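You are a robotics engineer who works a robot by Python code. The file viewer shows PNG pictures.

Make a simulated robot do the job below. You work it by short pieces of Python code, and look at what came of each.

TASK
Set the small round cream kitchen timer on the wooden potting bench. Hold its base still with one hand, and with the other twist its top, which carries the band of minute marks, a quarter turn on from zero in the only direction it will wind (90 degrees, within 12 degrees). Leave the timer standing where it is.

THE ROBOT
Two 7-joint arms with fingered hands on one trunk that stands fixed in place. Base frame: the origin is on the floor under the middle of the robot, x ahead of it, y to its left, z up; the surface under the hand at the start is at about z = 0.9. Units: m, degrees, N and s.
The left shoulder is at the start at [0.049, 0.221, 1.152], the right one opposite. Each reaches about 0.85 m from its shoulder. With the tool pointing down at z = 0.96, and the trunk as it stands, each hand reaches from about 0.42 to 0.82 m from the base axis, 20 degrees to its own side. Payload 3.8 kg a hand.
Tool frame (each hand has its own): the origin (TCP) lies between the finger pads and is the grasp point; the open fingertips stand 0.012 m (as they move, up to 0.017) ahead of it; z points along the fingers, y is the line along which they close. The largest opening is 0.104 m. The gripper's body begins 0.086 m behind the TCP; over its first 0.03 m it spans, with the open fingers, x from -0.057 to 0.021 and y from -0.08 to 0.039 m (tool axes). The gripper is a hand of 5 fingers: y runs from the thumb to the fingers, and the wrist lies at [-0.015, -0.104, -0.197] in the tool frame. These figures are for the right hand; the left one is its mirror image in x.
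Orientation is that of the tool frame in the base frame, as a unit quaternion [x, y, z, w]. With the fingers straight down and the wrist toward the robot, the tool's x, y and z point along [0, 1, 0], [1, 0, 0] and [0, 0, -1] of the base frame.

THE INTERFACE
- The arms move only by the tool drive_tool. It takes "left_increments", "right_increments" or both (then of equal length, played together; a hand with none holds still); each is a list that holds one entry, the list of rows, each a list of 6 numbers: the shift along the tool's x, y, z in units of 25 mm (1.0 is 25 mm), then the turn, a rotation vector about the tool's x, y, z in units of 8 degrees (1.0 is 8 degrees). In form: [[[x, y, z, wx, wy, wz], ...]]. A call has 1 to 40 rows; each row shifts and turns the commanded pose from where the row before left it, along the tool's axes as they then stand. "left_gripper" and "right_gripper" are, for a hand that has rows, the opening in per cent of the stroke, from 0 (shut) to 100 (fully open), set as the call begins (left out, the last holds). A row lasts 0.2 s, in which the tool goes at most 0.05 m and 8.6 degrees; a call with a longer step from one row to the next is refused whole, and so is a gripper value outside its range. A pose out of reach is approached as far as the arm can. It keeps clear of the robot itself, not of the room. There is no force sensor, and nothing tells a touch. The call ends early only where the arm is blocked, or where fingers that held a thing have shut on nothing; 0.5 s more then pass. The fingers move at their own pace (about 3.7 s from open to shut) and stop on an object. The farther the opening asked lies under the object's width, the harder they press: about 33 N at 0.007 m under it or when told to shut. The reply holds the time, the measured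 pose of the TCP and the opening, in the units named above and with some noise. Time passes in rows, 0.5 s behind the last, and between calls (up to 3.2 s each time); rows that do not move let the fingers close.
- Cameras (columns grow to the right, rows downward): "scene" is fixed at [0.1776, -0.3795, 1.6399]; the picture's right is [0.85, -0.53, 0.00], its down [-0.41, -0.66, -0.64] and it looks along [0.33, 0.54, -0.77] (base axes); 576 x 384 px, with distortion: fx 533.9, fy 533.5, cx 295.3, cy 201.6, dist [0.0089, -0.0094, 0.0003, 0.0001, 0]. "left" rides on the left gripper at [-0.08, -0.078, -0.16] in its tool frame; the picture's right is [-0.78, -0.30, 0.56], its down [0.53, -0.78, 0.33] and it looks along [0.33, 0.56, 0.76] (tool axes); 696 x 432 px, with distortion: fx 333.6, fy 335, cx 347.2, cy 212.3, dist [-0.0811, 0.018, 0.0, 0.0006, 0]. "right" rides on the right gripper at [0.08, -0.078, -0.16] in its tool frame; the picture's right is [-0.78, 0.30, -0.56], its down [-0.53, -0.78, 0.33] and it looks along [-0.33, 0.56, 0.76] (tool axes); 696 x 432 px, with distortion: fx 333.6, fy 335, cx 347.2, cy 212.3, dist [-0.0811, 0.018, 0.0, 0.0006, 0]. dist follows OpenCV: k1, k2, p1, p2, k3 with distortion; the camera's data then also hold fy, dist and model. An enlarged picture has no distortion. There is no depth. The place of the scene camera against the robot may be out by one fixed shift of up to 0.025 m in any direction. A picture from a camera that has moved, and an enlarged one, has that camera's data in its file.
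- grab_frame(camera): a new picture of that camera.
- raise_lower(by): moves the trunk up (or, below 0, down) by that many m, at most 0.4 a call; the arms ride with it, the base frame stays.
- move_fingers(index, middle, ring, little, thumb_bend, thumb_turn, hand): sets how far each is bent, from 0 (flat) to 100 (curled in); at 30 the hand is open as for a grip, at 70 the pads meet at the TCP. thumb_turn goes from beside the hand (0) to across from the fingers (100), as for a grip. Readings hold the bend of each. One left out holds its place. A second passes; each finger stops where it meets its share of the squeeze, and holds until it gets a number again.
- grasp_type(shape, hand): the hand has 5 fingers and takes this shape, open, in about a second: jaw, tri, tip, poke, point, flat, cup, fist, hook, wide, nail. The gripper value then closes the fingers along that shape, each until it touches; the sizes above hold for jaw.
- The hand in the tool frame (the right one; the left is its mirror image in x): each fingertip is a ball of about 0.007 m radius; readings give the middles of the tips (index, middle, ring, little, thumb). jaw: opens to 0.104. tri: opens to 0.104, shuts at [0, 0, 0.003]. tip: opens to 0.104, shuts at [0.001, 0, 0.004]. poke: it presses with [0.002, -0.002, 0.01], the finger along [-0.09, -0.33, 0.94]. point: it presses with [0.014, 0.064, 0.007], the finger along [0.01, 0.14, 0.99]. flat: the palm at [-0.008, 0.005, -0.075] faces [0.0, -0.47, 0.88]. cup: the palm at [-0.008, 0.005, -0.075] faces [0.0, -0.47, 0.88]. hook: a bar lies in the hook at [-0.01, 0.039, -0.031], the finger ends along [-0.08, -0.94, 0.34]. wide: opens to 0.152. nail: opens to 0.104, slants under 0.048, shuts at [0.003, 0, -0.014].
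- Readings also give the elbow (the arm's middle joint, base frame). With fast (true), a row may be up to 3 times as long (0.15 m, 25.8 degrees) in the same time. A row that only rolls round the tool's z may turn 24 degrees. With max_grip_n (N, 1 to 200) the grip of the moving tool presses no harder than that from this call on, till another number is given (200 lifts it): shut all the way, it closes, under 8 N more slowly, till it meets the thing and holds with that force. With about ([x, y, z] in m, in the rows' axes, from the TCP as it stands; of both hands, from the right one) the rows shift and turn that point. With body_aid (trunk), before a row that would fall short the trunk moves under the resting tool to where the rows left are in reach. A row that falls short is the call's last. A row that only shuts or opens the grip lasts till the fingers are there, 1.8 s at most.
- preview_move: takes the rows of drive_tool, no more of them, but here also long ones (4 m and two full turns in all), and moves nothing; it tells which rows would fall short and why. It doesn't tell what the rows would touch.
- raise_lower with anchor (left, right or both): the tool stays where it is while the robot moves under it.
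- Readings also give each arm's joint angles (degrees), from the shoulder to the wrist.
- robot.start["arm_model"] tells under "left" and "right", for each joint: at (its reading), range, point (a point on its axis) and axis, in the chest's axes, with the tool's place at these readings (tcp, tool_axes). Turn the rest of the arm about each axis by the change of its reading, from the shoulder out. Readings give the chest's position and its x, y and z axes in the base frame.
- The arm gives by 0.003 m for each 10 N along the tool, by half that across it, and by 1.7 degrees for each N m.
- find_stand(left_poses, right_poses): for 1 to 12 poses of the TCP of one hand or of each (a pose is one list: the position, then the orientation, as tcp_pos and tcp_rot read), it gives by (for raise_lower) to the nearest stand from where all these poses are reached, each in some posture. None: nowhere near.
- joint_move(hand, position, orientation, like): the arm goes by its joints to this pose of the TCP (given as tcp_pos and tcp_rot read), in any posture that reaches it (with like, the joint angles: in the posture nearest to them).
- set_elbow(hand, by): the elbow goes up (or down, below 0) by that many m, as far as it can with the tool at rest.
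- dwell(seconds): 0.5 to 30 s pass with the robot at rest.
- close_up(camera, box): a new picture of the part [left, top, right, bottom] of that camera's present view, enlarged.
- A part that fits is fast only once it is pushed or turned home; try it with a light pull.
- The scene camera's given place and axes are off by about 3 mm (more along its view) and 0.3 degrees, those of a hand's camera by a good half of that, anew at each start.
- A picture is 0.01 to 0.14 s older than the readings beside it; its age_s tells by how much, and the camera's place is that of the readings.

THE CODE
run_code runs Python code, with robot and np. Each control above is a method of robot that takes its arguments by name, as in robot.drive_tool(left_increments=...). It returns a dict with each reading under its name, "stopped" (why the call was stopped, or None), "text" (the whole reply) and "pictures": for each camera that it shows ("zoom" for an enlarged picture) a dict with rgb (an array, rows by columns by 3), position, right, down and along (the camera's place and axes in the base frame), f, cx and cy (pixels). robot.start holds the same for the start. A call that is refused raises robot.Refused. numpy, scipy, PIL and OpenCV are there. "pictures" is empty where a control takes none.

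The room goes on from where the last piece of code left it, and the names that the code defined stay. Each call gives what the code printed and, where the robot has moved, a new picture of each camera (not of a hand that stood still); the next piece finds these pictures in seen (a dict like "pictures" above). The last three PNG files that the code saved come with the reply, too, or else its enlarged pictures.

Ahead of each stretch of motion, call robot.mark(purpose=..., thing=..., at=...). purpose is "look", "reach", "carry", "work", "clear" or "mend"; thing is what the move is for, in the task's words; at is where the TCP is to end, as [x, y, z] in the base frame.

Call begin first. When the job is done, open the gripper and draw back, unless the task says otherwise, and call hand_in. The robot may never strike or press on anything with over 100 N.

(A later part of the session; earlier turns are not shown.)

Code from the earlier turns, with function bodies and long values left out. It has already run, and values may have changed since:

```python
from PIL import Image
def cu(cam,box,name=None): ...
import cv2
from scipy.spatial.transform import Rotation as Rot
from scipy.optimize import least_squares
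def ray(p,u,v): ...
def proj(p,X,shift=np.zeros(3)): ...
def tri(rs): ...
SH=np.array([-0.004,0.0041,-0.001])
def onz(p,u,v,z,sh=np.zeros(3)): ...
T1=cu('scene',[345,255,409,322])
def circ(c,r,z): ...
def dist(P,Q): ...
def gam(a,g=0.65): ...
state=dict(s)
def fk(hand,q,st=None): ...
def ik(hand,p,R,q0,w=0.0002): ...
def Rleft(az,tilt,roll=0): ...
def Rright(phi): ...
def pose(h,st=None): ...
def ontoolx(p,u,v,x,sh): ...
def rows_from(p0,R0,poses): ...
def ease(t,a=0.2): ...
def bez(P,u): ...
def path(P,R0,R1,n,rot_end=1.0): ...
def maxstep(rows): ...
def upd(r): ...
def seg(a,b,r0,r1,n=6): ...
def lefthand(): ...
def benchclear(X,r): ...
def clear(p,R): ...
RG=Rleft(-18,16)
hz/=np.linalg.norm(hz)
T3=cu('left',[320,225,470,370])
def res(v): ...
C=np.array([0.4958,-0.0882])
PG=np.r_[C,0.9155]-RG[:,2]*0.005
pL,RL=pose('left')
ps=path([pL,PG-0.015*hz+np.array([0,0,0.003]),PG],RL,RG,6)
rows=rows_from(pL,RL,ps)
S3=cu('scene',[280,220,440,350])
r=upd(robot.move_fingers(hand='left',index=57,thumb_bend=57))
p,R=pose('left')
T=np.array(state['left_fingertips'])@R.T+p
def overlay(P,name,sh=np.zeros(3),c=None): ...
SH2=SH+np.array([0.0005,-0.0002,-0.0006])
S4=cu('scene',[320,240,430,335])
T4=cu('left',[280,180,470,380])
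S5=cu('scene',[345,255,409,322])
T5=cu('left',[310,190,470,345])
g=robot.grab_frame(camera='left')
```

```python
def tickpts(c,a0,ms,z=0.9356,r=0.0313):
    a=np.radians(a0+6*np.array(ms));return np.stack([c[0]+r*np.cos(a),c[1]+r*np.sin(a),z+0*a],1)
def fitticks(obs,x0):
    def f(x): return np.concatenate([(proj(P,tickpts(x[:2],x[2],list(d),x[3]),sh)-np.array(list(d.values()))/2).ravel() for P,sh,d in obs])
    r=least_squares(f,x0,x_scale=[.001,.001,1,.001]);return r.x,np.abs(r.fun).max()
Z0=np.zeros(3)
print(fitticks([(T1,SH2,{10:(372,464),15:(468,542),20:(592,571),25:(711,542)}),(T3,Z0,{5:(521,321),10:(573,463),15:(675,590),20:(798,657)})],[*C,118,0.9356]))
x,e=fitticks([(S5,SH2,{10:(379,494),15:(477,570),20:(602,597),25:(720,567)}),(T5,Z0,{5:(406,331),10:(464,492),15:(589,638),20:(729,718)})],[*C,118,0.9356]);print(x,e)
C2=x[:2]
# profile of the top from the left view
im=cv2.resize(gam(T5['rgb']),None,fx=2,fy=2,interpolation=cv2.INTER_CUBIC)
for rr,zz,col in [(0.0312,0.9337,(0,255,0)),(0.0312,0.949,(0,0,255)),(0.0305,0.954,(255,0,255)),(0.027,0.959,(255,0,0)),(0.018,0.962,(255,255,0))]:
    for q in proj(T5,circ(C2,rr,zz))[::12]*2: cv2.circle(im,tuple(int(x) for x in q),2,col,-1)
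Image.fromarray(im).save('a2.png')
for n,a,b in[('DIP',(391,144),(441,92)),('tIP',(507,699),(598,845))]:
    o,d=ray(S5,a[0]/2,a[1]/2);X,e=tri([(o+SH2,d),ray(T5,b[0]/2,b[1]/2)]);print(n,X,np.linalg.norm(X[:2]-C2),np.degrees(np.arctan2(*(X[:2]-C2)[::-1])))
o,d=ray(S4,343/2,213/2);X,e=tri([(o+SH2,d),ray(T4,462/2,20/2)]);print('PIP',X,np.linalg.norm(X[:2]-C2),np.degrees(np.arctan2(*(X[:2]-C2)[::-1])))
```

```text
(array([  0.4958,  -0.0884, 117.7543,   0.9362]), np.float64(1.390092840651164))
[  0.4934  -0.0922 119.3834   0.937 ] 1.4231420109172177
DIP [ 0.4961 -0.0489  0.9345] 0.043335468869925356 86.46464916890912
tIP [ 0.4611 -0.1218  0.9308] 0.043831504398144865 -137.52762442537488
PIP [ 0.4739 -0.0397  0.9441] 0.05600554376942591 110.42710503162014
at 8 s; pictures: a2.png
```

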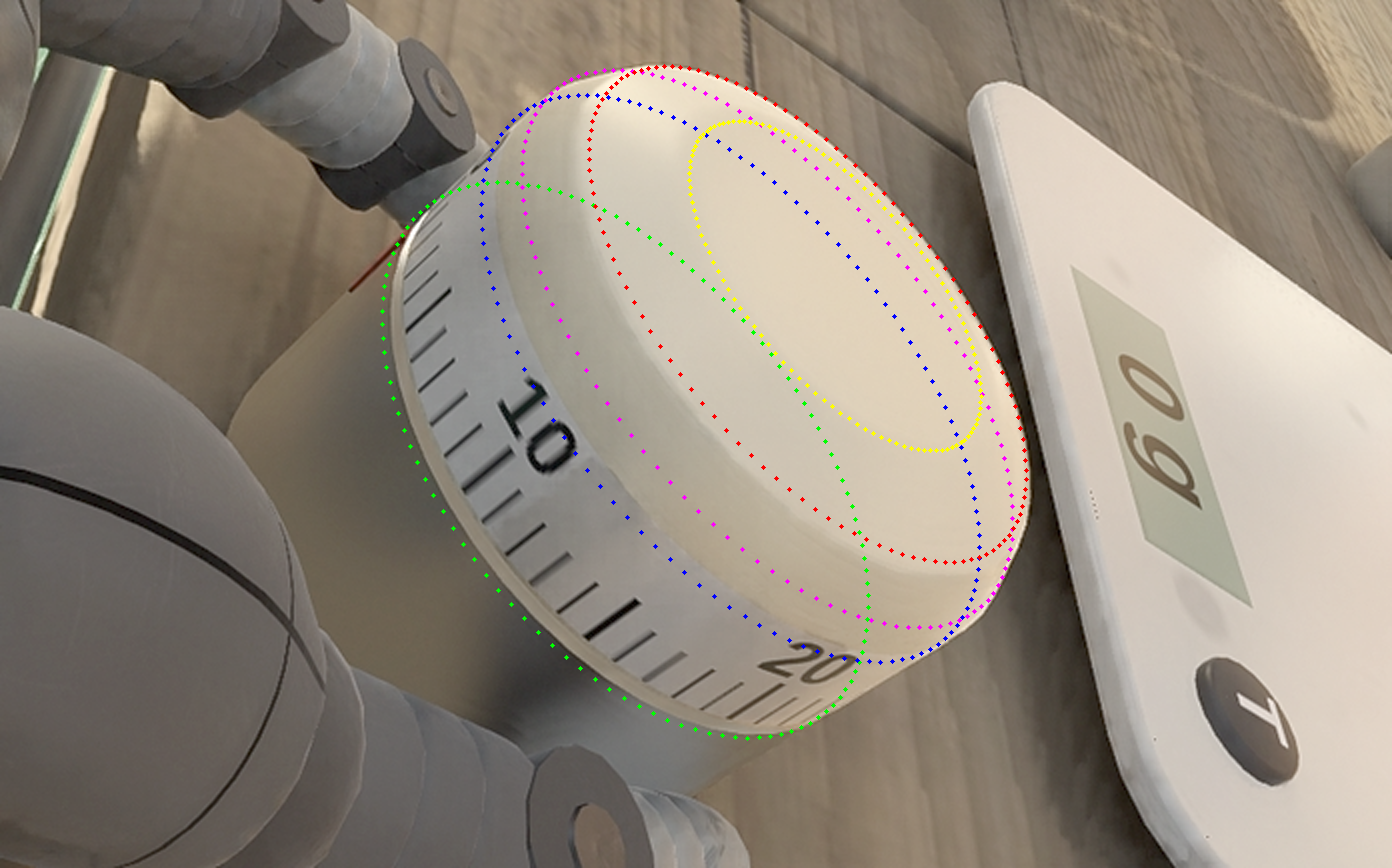

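```python
PH0=72
GR=np.r_[C2,0.952]
robot.mark(purpose='reach',thing='top of the kitchen timer',at=GR.tolist())
r=upd(robot.grasp_type(shape='tri',hand='right'))
pR,RR=pose('right')
R0=Rright(PH0);top=np.r_[C2,0.988]+R0[:,0]*0.001
ps=path([pR,[0.494,-0.20,1.14],top+np.array([0,0,0.08]),top],RR,R0,15,0.9)
rows=rows_from(pR,RR,ps);print(maxstep(rows))
rest=rows_from(top,R0,path([top,GR],R0,R0,4)+path([GR,GR],R0,Rright(PH0-98),16))
pv=robot.preview_move(right_increments=[rows+rest]);print(pv['text'])
if pv['text'].startswith('every row'):
    r=upd(robot.drive_tool(right_increments=[rows],right_gripper=84));print(r['stopped'])
    p,R=pose('right');print(p-top,np.degrees(Rot.from_matrix(R@R0.T).as_rotvec()))
```

```text
t: 9.1
left_tcp_pos: [0.4902, -0.0865, 0.9169]
left_tcp_rot: [0.124, 0.789, -0.096, 0.595]
left_finger_gap: 0.0614
left_shape: fingers
left_bend: [58.0, 0.0, 0.0, 0.0, 10.0, 100.0]
left_fingertips: [[-0.0063, 0.0221, 0.0036], [0.0108, 0.1055, -0.0194], [0.0331, 0.0975, -0.0238], [0.0527, 0.0772, -0.0372], [-0.0019, -0.0543, 0.0023]]
left_joint angles: [33.2, -1.7, -70.6, 96.8, -54.9, -99.0, 156.0]
left_elbow: [0.1813, 0.1855, 0.8932]
right_tcp_pos: [0.4947, -0.3447, 1.1628]
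right_tcp_rot: [0.708, 0.707, 0.0, 0.0]
right_finger_gap: 0.1022
right_shape: tri
right_bend: [31.0, 30.0, 93.0, 92.0, 30.0, 97.0]
right_fingertips: [[0.0077, 0.0577, 0.003], [-0.0095, 0.0596, 0.0042], [-0.0253, -0.0068, -0.0519], [-0.0365, -0.0087, -0.0551], [0.0003, -0.0585, 0.0024]]
right_joint angles: [0.9, 116.0, 27.4, 105.5, 103.8, -67.0, 28.2]
right_elbow: [0.0905, -0.4792, 1.2887]
trunk travel left (down, up): [-0.23, 0.227]
chest position: [0.0096, -0.0001, 1.1581]
chest axes: [[0.9908, 0.0, -0.1355], [0.0001, 1.0, 0.0002], [0.1355, -0.0002, 0.9908]]
(np.float64(34.0), np.float64(6.7))
every row is in reach
right fingertips at the last pose, as now bent (base frame): [[0.549, -0.11, 0.95], [0.542, -0.125, 0.949], [0.476, -0.111, 1.005], [0.47, -0.12, 1.008], [0.44, -0.066, 0.951]]
t: 12.6
left_tcp_pos: [0.4906, -0.0862, 0.917]
left_tcp_rot: [0.124, 0.789, -0.096, 0.595]
left_finger_gap: 0.0677
left_shape: fingers
left_bend: [56.0, 0.0, 0.0, 0.0, 33.0, 100.0]
left_fingertips: [[-0.0062, 0.0253, 0.0036], [0.0108, 0.1055, -0.0194], [0.0331, 0.0975, -0.0238], [0.0527, 0.0772, -0.0372], [0.0081, -0.0566, -0.0003]]
left_joint angles: [33.2, -1.7, -70.6, 96.8, -54.9, -99.0, 156.0]
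left_elbow: [0.1813, 0.1855, 0.8932]
right_tcp_pos: [0.4941, -0.0912, 0.9886]
right_tcp_rot: [0.155, 0.988, -0.001, -0.001]
right_finger_gap: 0.0874
right_shape: tri
right_bend: [36.0, 37.0, 95.0, 96.0, 37.0, 98.0]
right_fingertips: [[0.008, 0.0505, 0.0045], [-0.0089, 0.05, 0.004], [-0.0258, -0.0069, -0.055], [-0.0375, -0.0083, -0.0626], [0.0001, -0.0524, 0.0029]]
right_joint angles: [-49.0, 133.6, 54.7, 104.2, 130.6, -43.1, -34.9]
right_elbow: [0.2426, -0.4165, 1.2571]
right joints allow a turn about the tool's z of: [30.0, -50.0]
trunk travel left (down, up): [-0.23, 0.227]
chest position: [0.0097, 0.0, 1.1581]
chest axes: [[0.9908, 0.0, -0.1356], [0.0, 1.0, 0.0001], [0.1356, -0.0001, 0.9908]]
None
[0.0016 0.0007 0.0006] [-0.0952  0.1311  0.1679]
at 13 s; pictures: scene, right, left
```

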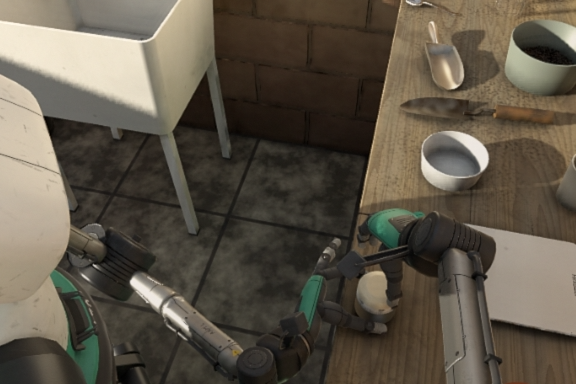

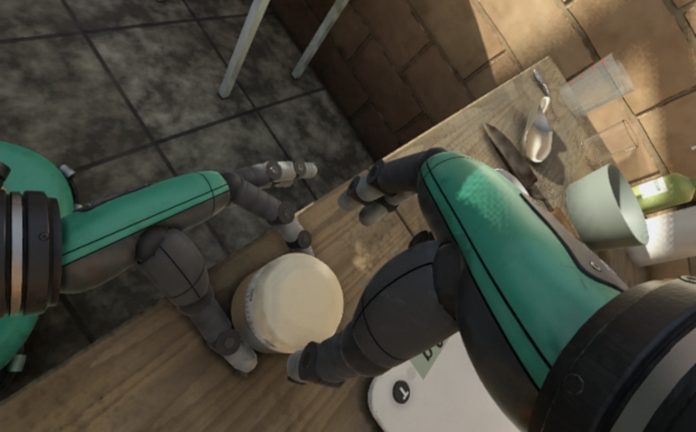

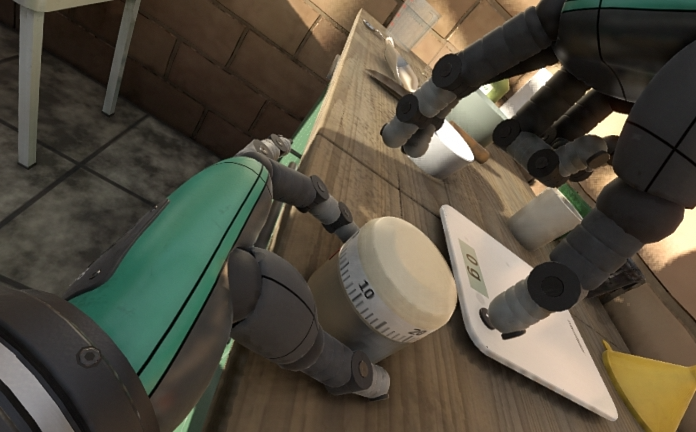

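```python
def sv(P,name,g=0.6): Image.fromarray(cv2.resize(gam(P['rgb'],g),None,fx=2,fy=2,interpolation=cv2.INTER_CUBIC)).save(name)
S6=cu('scene',[325,255,425,345]);T6=cu('left',[280,190,480,410]);U6=cu('right',[190,200,380,390])
sv(S6,'a1.png');sv(T6,'a2.png');sv(U6,'a3.png')
p,R=pose('left');print(np.array(state['left_fingertips'])@R.T+p)
```

```text
[[ 0.5033 -0.0637  0.9219]
 [ 0.5027  0.0208  0.9115]
 [ 0.4904  0.0163  0.8913]
 [ 0.4667  0.0026  0.8762]
 [ 0.4707 -0.1393  0.9095]]
at 13 s; pictures: a1.png, a2.png, a3.png
```

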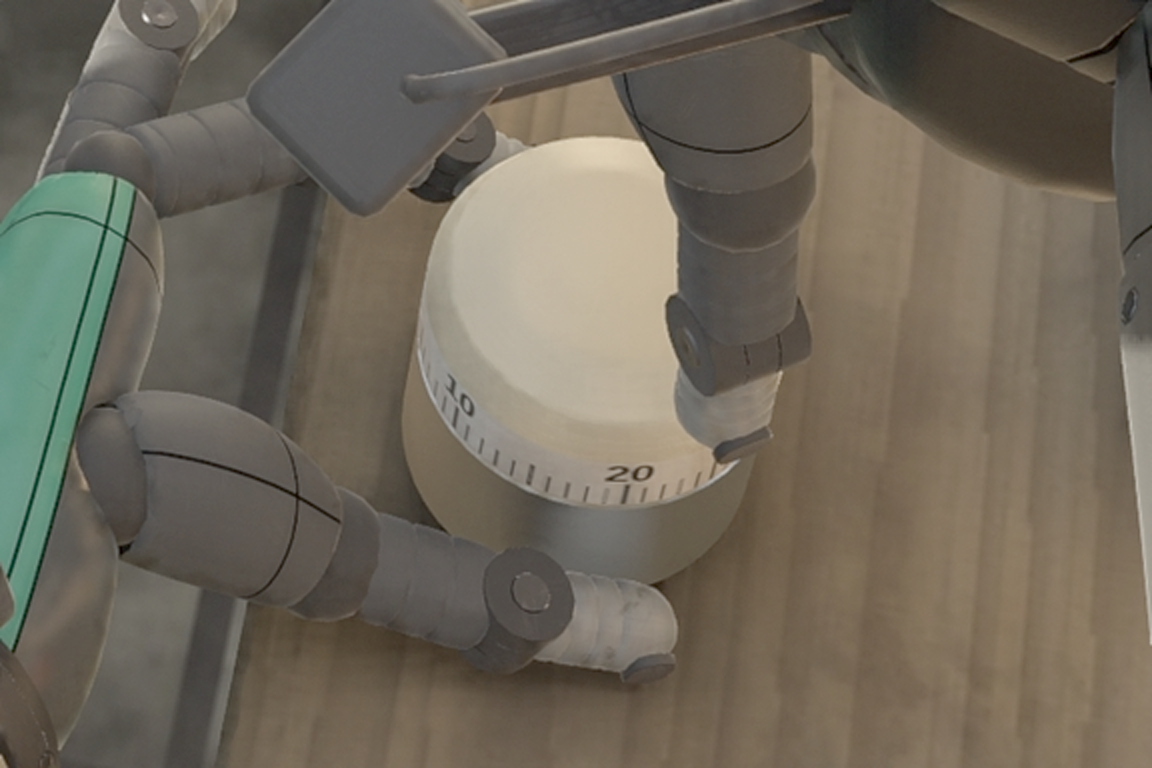

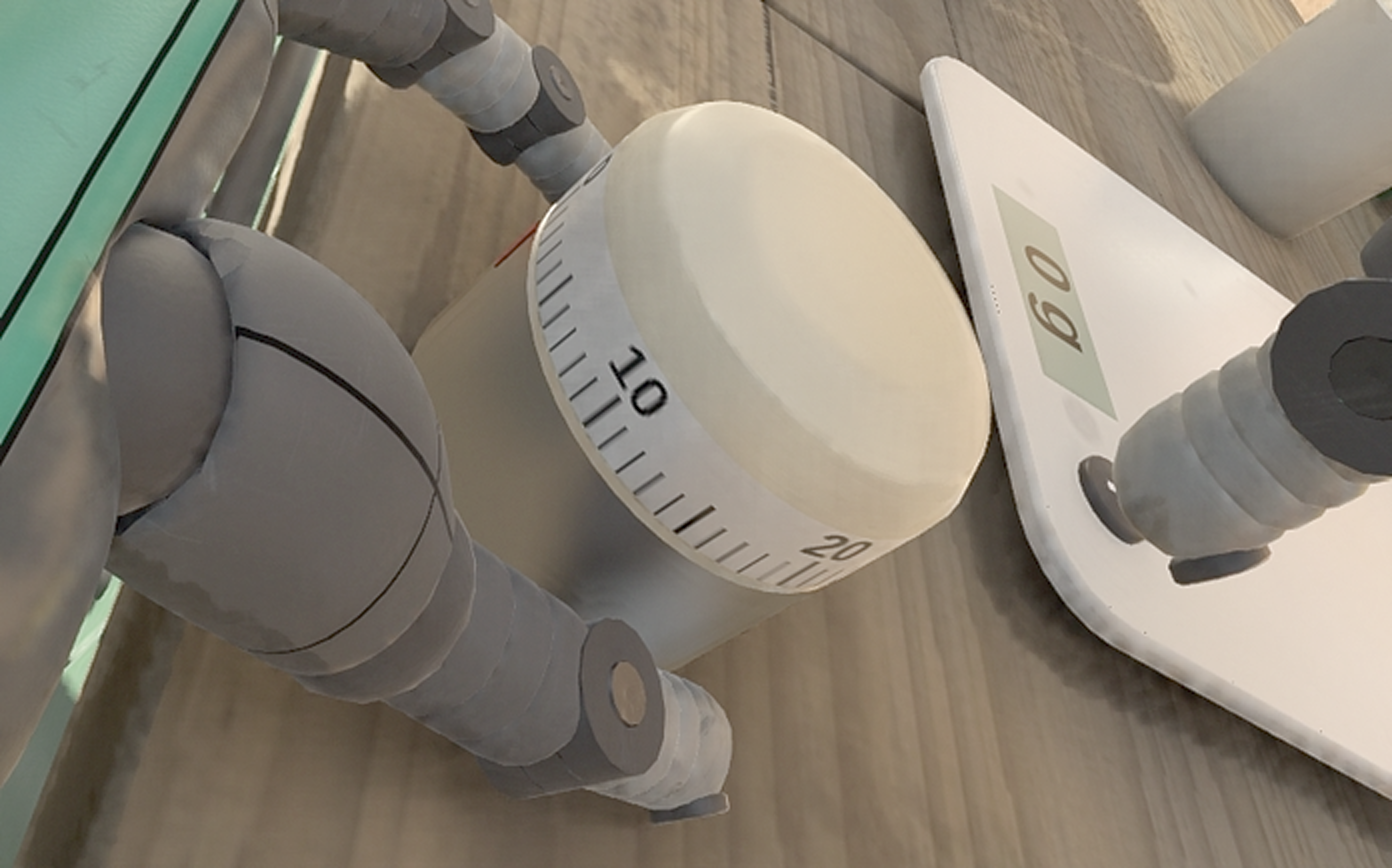

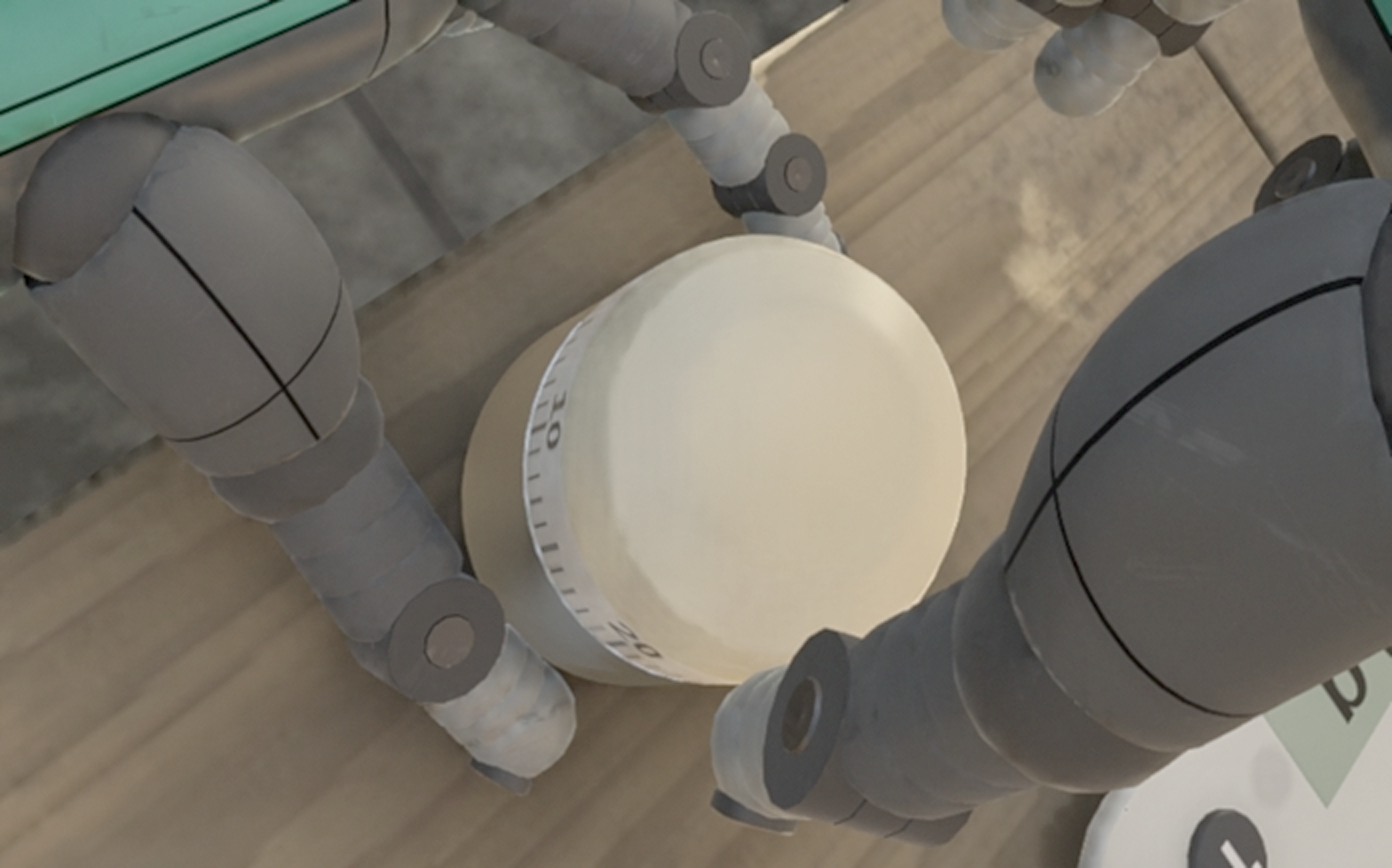

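```python
x6,e=fitticks([(S6,SH2,{10:(455,428),15:(529,485),20:(625,504),25:(712,481)}),(T6,Z0,{5:(541,303),10:(586,425),15:(677,533),20:(782,585)})],[*C,118,0.9356]);print(x6,e)
C3=x6[:2]
T=np.array(state['left_fingertips'])@R.T+p
def pol(X,c): return round(float(np.linalg.norm(X[:2]-c)),4),round(float(np.degrees(np.arctan2(*(X[:2]-c)[::-1]))),1),round(float(X[2]),4)
print(pol(T[0],C3),pol(T[4],C3))
for n,a,b,c in[('tIP',(531,592),(628,693),(449,642)),('ttip',(645,620),(690,745),(535,725)),('DIP',None,(562,80),(797,174))]:
    rs=[ray(T6,b[0]/2,b[1]/2),ray(U6,c[0]/2,c[1]/2)]
    if a: o,d=ray(S6,a[0]/2,a[1]/2);rs.append((o+SH2,d))
    X,e=tri(rs);print(n,X,pol(X,C3),R.T@(X-p),np.array(e))
def ov2(P,name,c,sh=Z0,extra=None):
    im=cv2.resize(gam(P['rgb'],0.6),None,fx=2,fy=2,interpolation=cv2.INTER_CUBIC)
    for rr,zz,col in [(0.0312,0.9025,(255,0,0)),(0.0312,0.9345,(0,255,0)),(0.027,0.959,(0,0,255))]:
        for q in proj(P,circ(c,rr,zz),sh)[::16]*2: cv2.circle(im,tuple(int(x) for x in q),2,col,-1)
    if extra is not None:
        for q in proj(P,extra,sh)*2: cv2.circle(im,tuple(int(x) for x in q),5,(255,0,255),-1)
    Image.fromarray(im).save(name)
pr,Rr=pose('right');TR=np.array(state['right_fingertips'])@Rr.T+pr
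ov2(U6,'a1.png',C3,extra=np.r_[T[[0,4]],TR[[0,1,4]]]);ov2(T6,'a2.png',C3,extra=np.r_[T[[0,4]],TR[[0,1,4]]])
```

```text
[  0.4877  -0.1019 120.0729   0.9374] 0.885997990724718
(0.0413, 67.7, 0.9219) (0.041, -114.5, 0.9095)
tIP [ 0.4532 -0.1301  0.9253] (0.0445, -140.8, 0.9253) [-0.0018 -0.0533 -0.0234] [0.0009 0.0013 0.0004]
ttip [ 0.4716 -0.1403  0.9121] (0.0416, -112.8, 0.9121) [ 0.0053 -0.0573  0.0002] [0.0006 0.001  0.0008]
DIP [ 0.493  -0.0544  0.9359] (0.0478, 83.6, 0.9359) [-0.0163  0.0309 -0.0125] [0.001 0.001]
at 13 s; pictures: a1.png, a2.png
```

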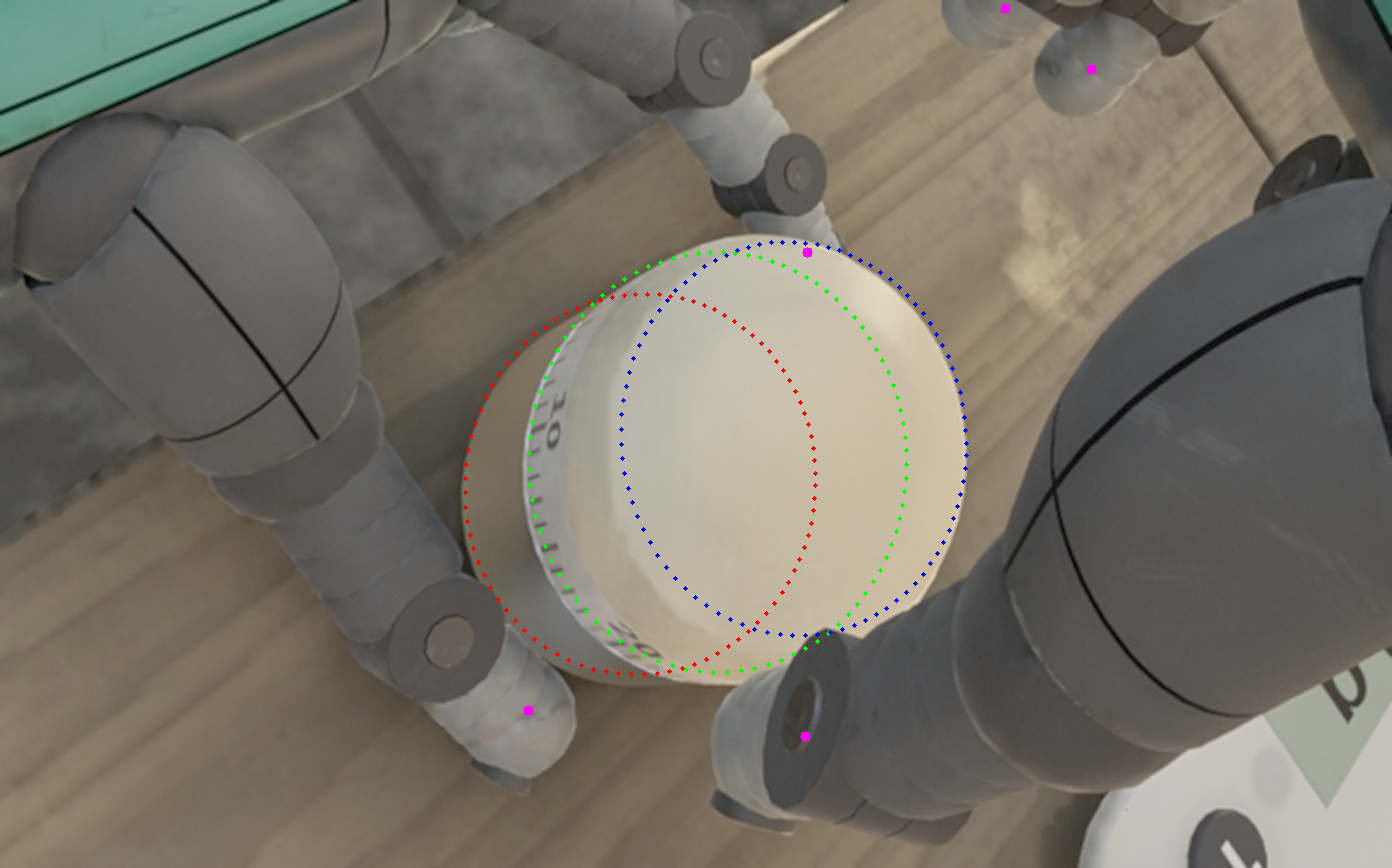

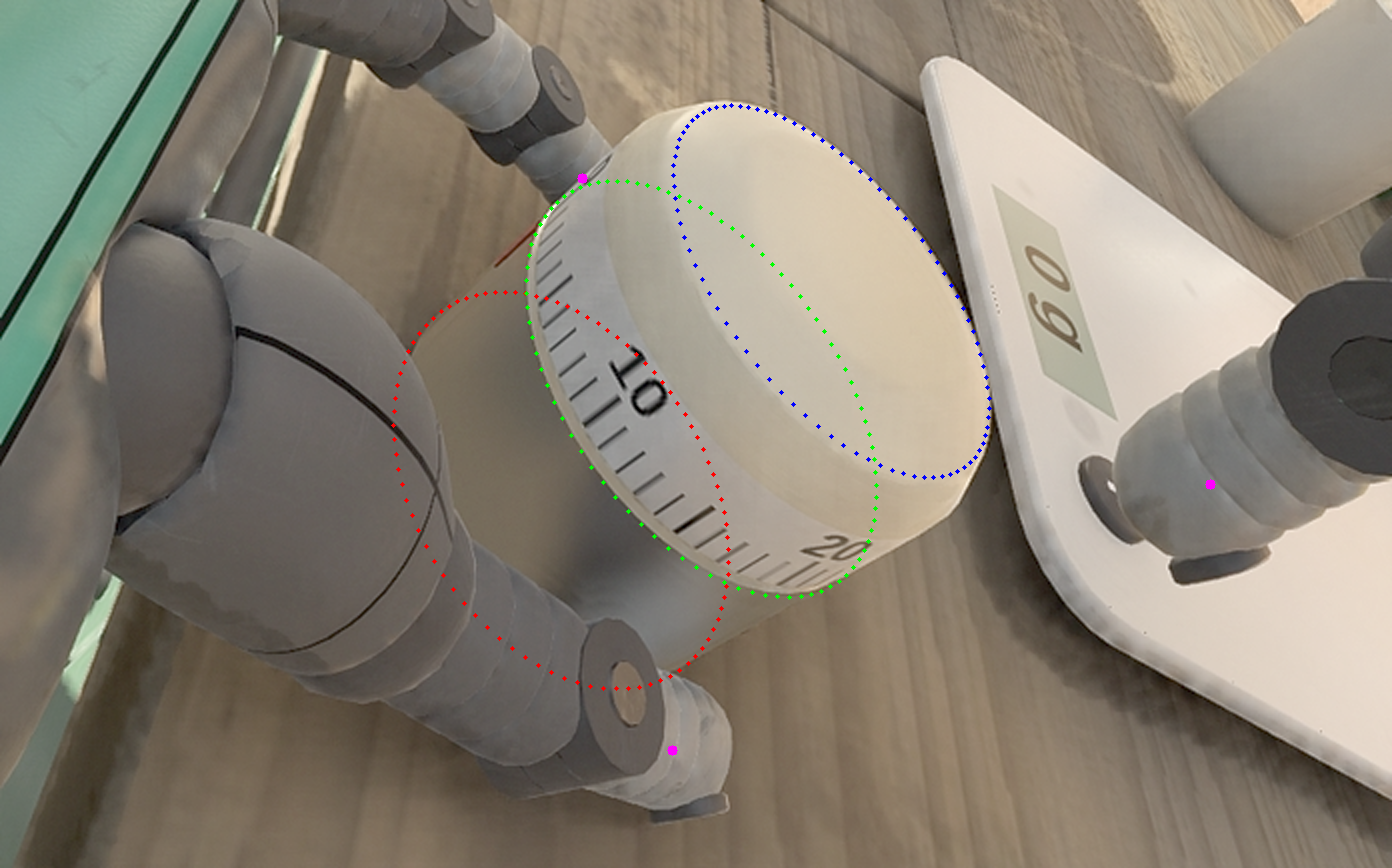

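```python
def brief(r,h='left'):
    for k,v in r.items():
        if k!='pictures': state[k]=v
    print('t',r['t'],'stopped',r['stopped'])
    for h in(['left','right'] if h=='both' else [h]):
        T=r[h+'_fingertips']
        print(' ',h,r[h+'_tcp_pos'],r[h+'_shape'],r[h+'_finger_gap'],r[h+'_bend'],T[0],T[1],T[4],r[h+'_joint angles'])
    return r
robot.mark(purpose='mend',thing='base of the kitchen timer',at=PG.tolist())
r=brief(robot.drive_tool(left_increments=[[[0,0,0,0,0,-0.25],[0,0,0,0,0,-0.25]]],max_grip_n=14))
r=brief(robot.move_fingers(hand='left',index=49,thumb_bend=51,thumb_turn=98))
T7=cu('left',[280,190,480,410]);U7=cu('right',[190,200,380,390])
ov2(U7,'a1.png',C3);ov2(T7,'a2.png',C3)
```

```text
t 13.4 stopped None
  left [0.4904, -0.0863, 0.917] fingers 0.0676 [56.0, 0.0, 0.0, 0.0, 33.0, 100.0] [-0.0062, 0.0253, 0.0036] [0.0108, 0.1055, -0.0194] [0.0081, -0.0566, -0.0003] [35.3, -1.6, -71.4, 97.0, -50.7, -101.2, 159.6]
t 14.7 stopped None
  left [0.4904, -0.0863, 0.9172] fingers 0.0751 [49.0, 0.0, 0.0, 0.0, 33.0, 100.0] [-0.0065, 0.0339, 0.0049] [0.0108, 0.1055, -0.0194] [0.0008, -0.0563, 0.0012] [35.3, -1.6, -71.4, 97.0, -50.7, -101.2, 159.5]
at 15 s; pictures: scene, left, a1.png, a2.png
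```

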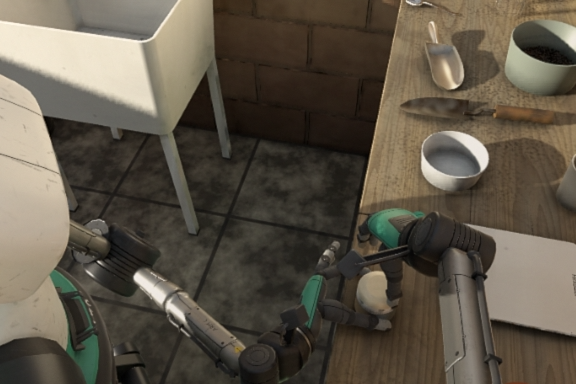

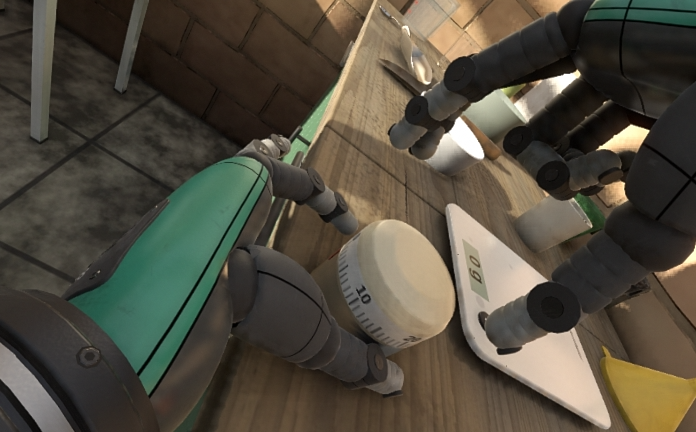

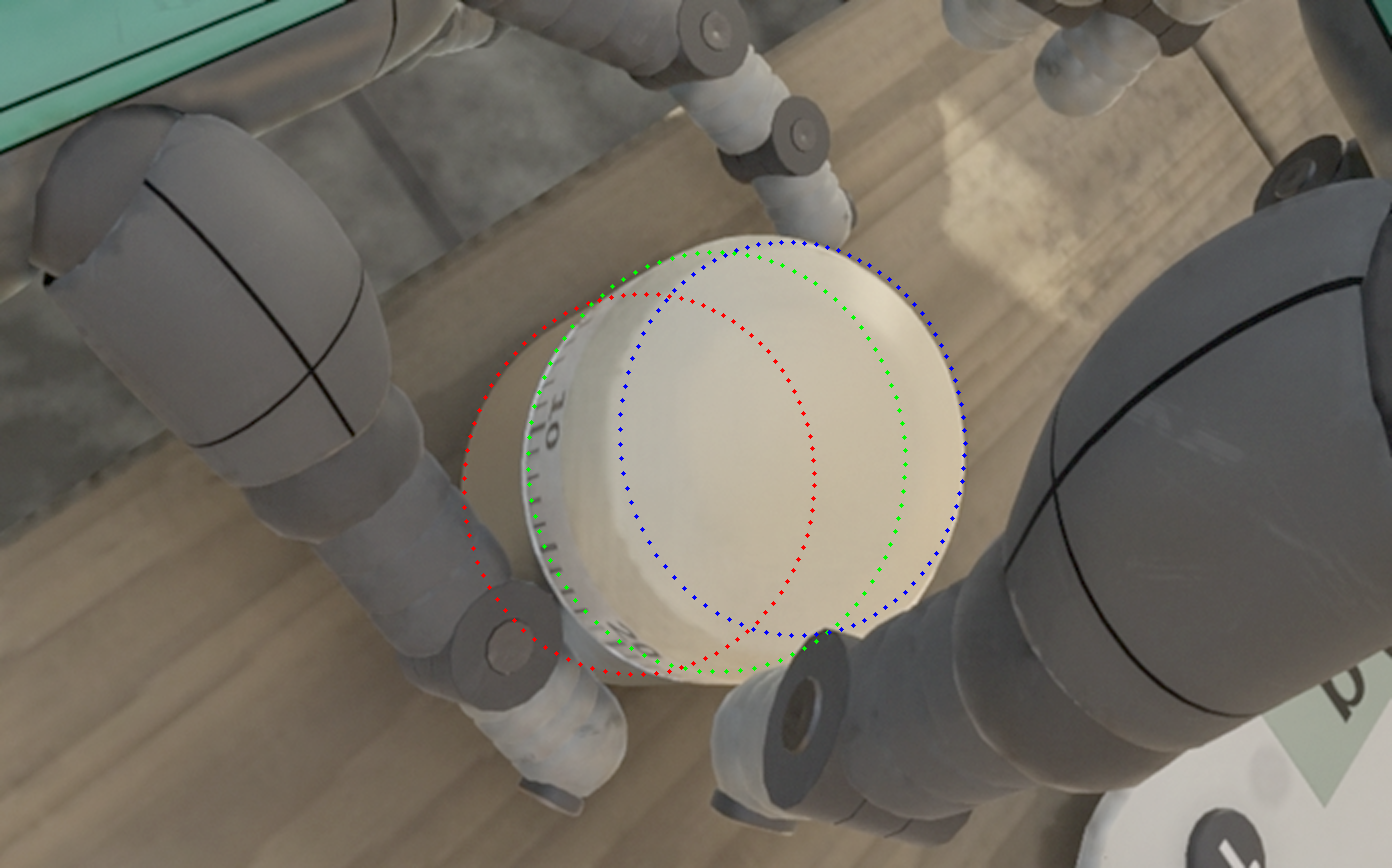

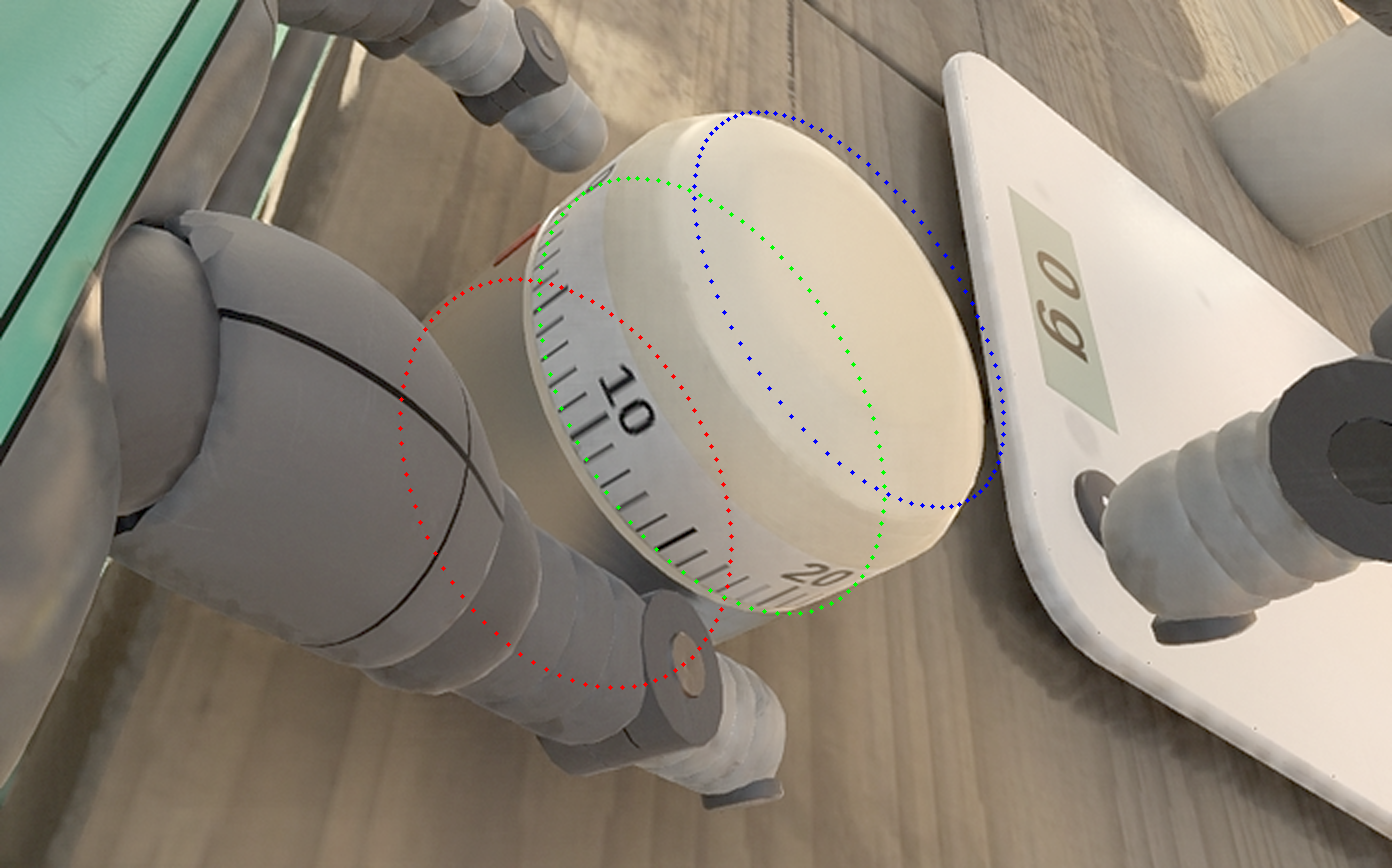

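```python
robot.mark(purpose='mend',thing='base of the kitchen timer',at=PG.tolist())
r=brief(robot.move_fingers(hand='left',thumb_bend=51))
p,R=pose('left');T=np.array(state['left_fingertips'])@R.T+p;print(T[[0,4]])
T7=cu('left',[280,190,480,410]);U7=cu('right',[190,200,380,390]);S7=cu('scene',[325,255,425,345])
ov2(U7,'a1.png',C3);ov2(T7,'a2.png',C3);sv(S7,'a3.png')
```

```text
t 16.0 stopped None
  left [0.4904, -0.0862, 0.9172] fingers 0.0773 [49.0, 0.0, 0.0, 0.0, 33.0, 100.0] [-0.0065, 0.0339, 0.0049] [0.0108, 0.1055, -0.0194] [-0.0043, -0.0577, 0.0021] [35.3, -1.6, -71.4, 97.0, -50.7, -101.2, 159.5]
[[ 0.5066 -0.0554  0.9197]
 [ 0.4767 -0.142   0.9247]]
at 16 s; pictures: scene, a1.png, a2.png, a3.png
```

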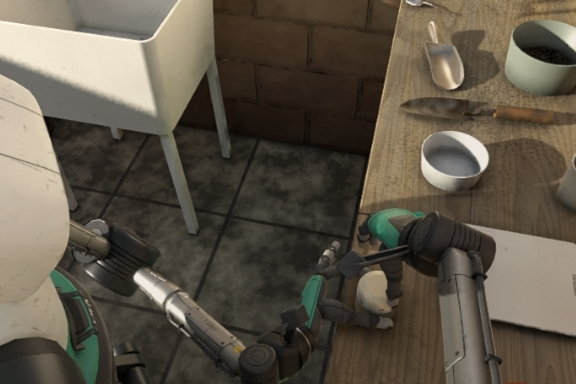

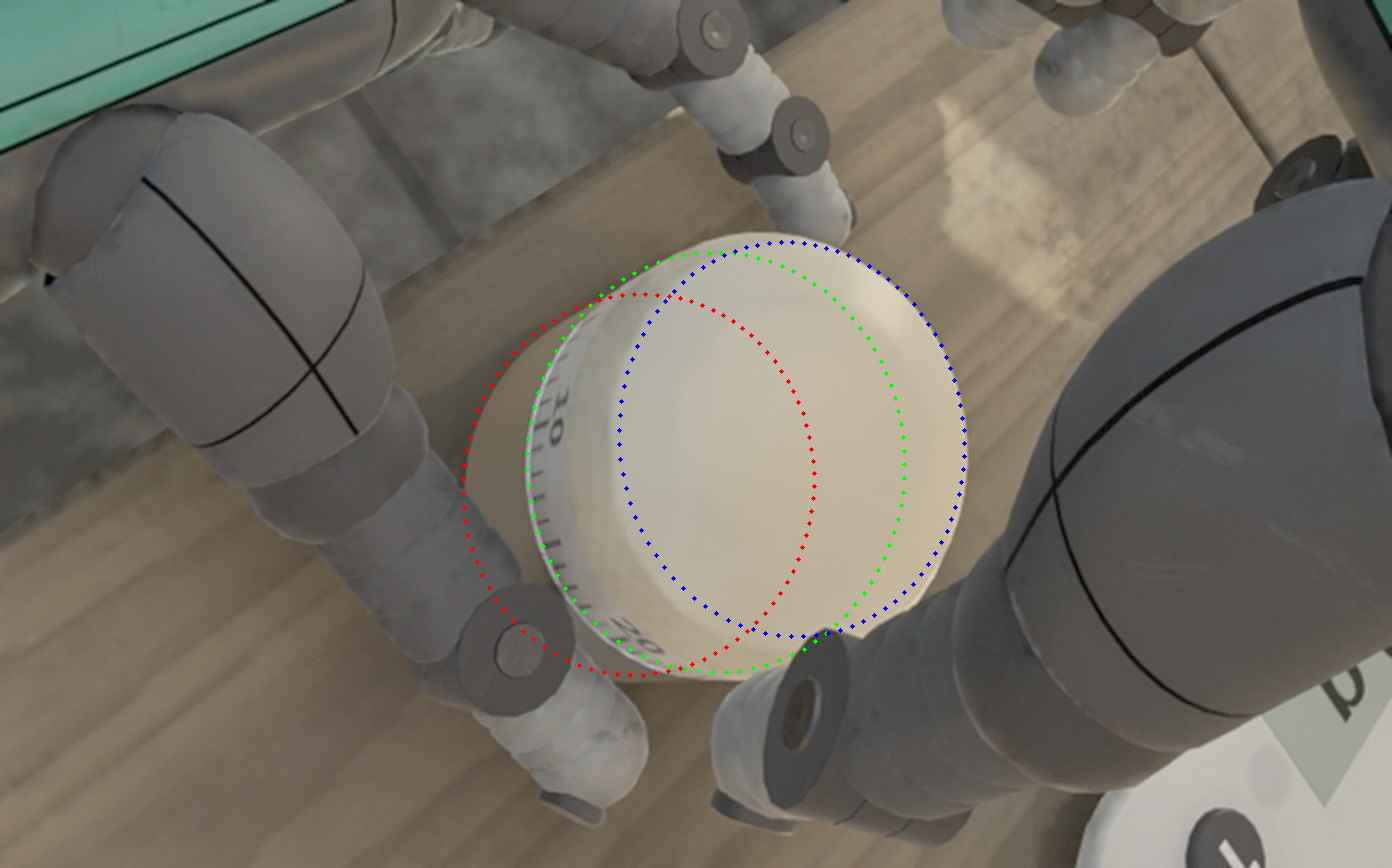

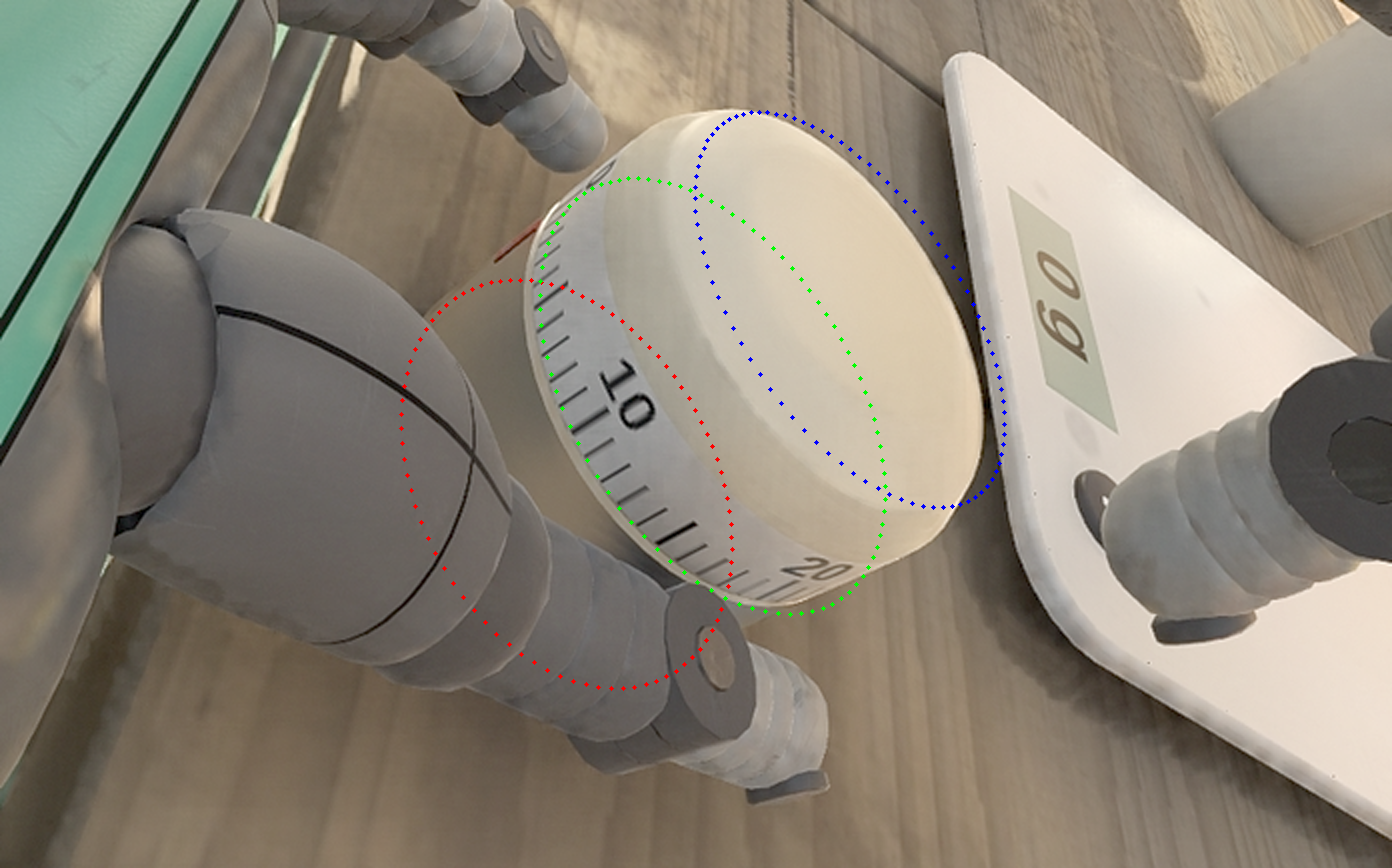

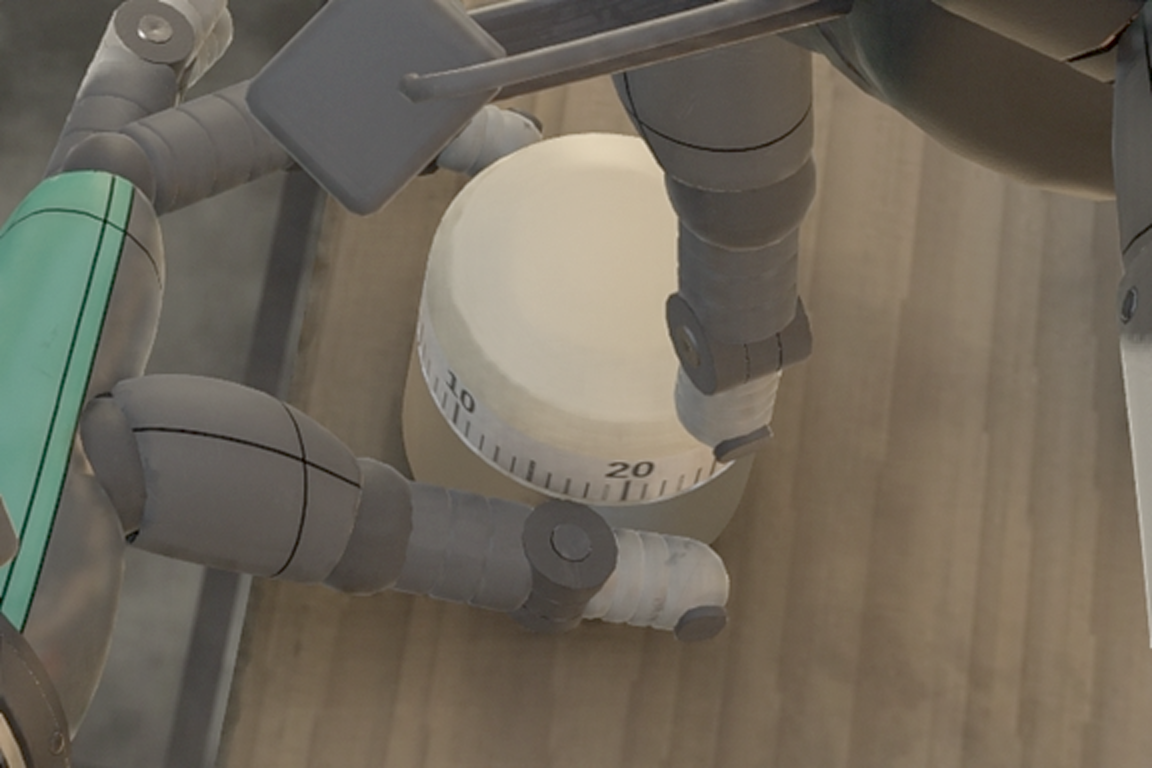

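```python
pL,RL=pose('left')
yh=np.array([-hz[1],hz[0],0])
print((np.r_[C3,0]-pL)@yh,(np.r_[C3,0]-pL)@hz)
PG2=pL-0.0105*yh-0.0015*hz+np.array([0,0,-0.002])
robot.mark(purpose='mend',thing='base of the kitchen timer',at=PG2.tolist())
rows=rows_from(pL,RL,path([pL,PG2],RL,RL,4));print(clear(PG2,RL))
r=brief(robot.drive_tool(left_increments=[rows]))
p,R=pose('left');T=np.array(state['left_fingertips'])@R.T+p;print(pol(T[0],C3),pol(T[4],C3))
T7=cu('left',[280,190,480,410]);U7=cu('right',[190,200,380,390]);S7=cu('scene',[325,255,425,345])
ov2(U7,'a1.png',C3);ov2(T7,'a2.png',C3);sv(S7,'a3.png')
```

```text
-0.015798073944171757 0.002287086306879894
{'index': 11, 'middle': 16, 'ring': 20, 'little': 17, 'thumb': 15, 'palm': 13, 'wrist': 18}
t 17.3 stopped None
  left [0.4862, -0.0946, 0.9154] fingers 0.0725 [49.0, 0.0, 0.0, 0.0, 33.0, 100.0] [-0.0065, 0.0339, 0.0049] [0.0108, 0.1055, -0.0194] [-0.0003, -0.0529, 0.0028] [39.5, -1.8, -75.6, 95.6, -46.6, -104.8, 162.8]
(0.0408, 68.9, 0.9179) (0.0462, -107.9, 0.9186)
at 17 s; pictures: scene, left, a1.png, a2.png, a3.png
```

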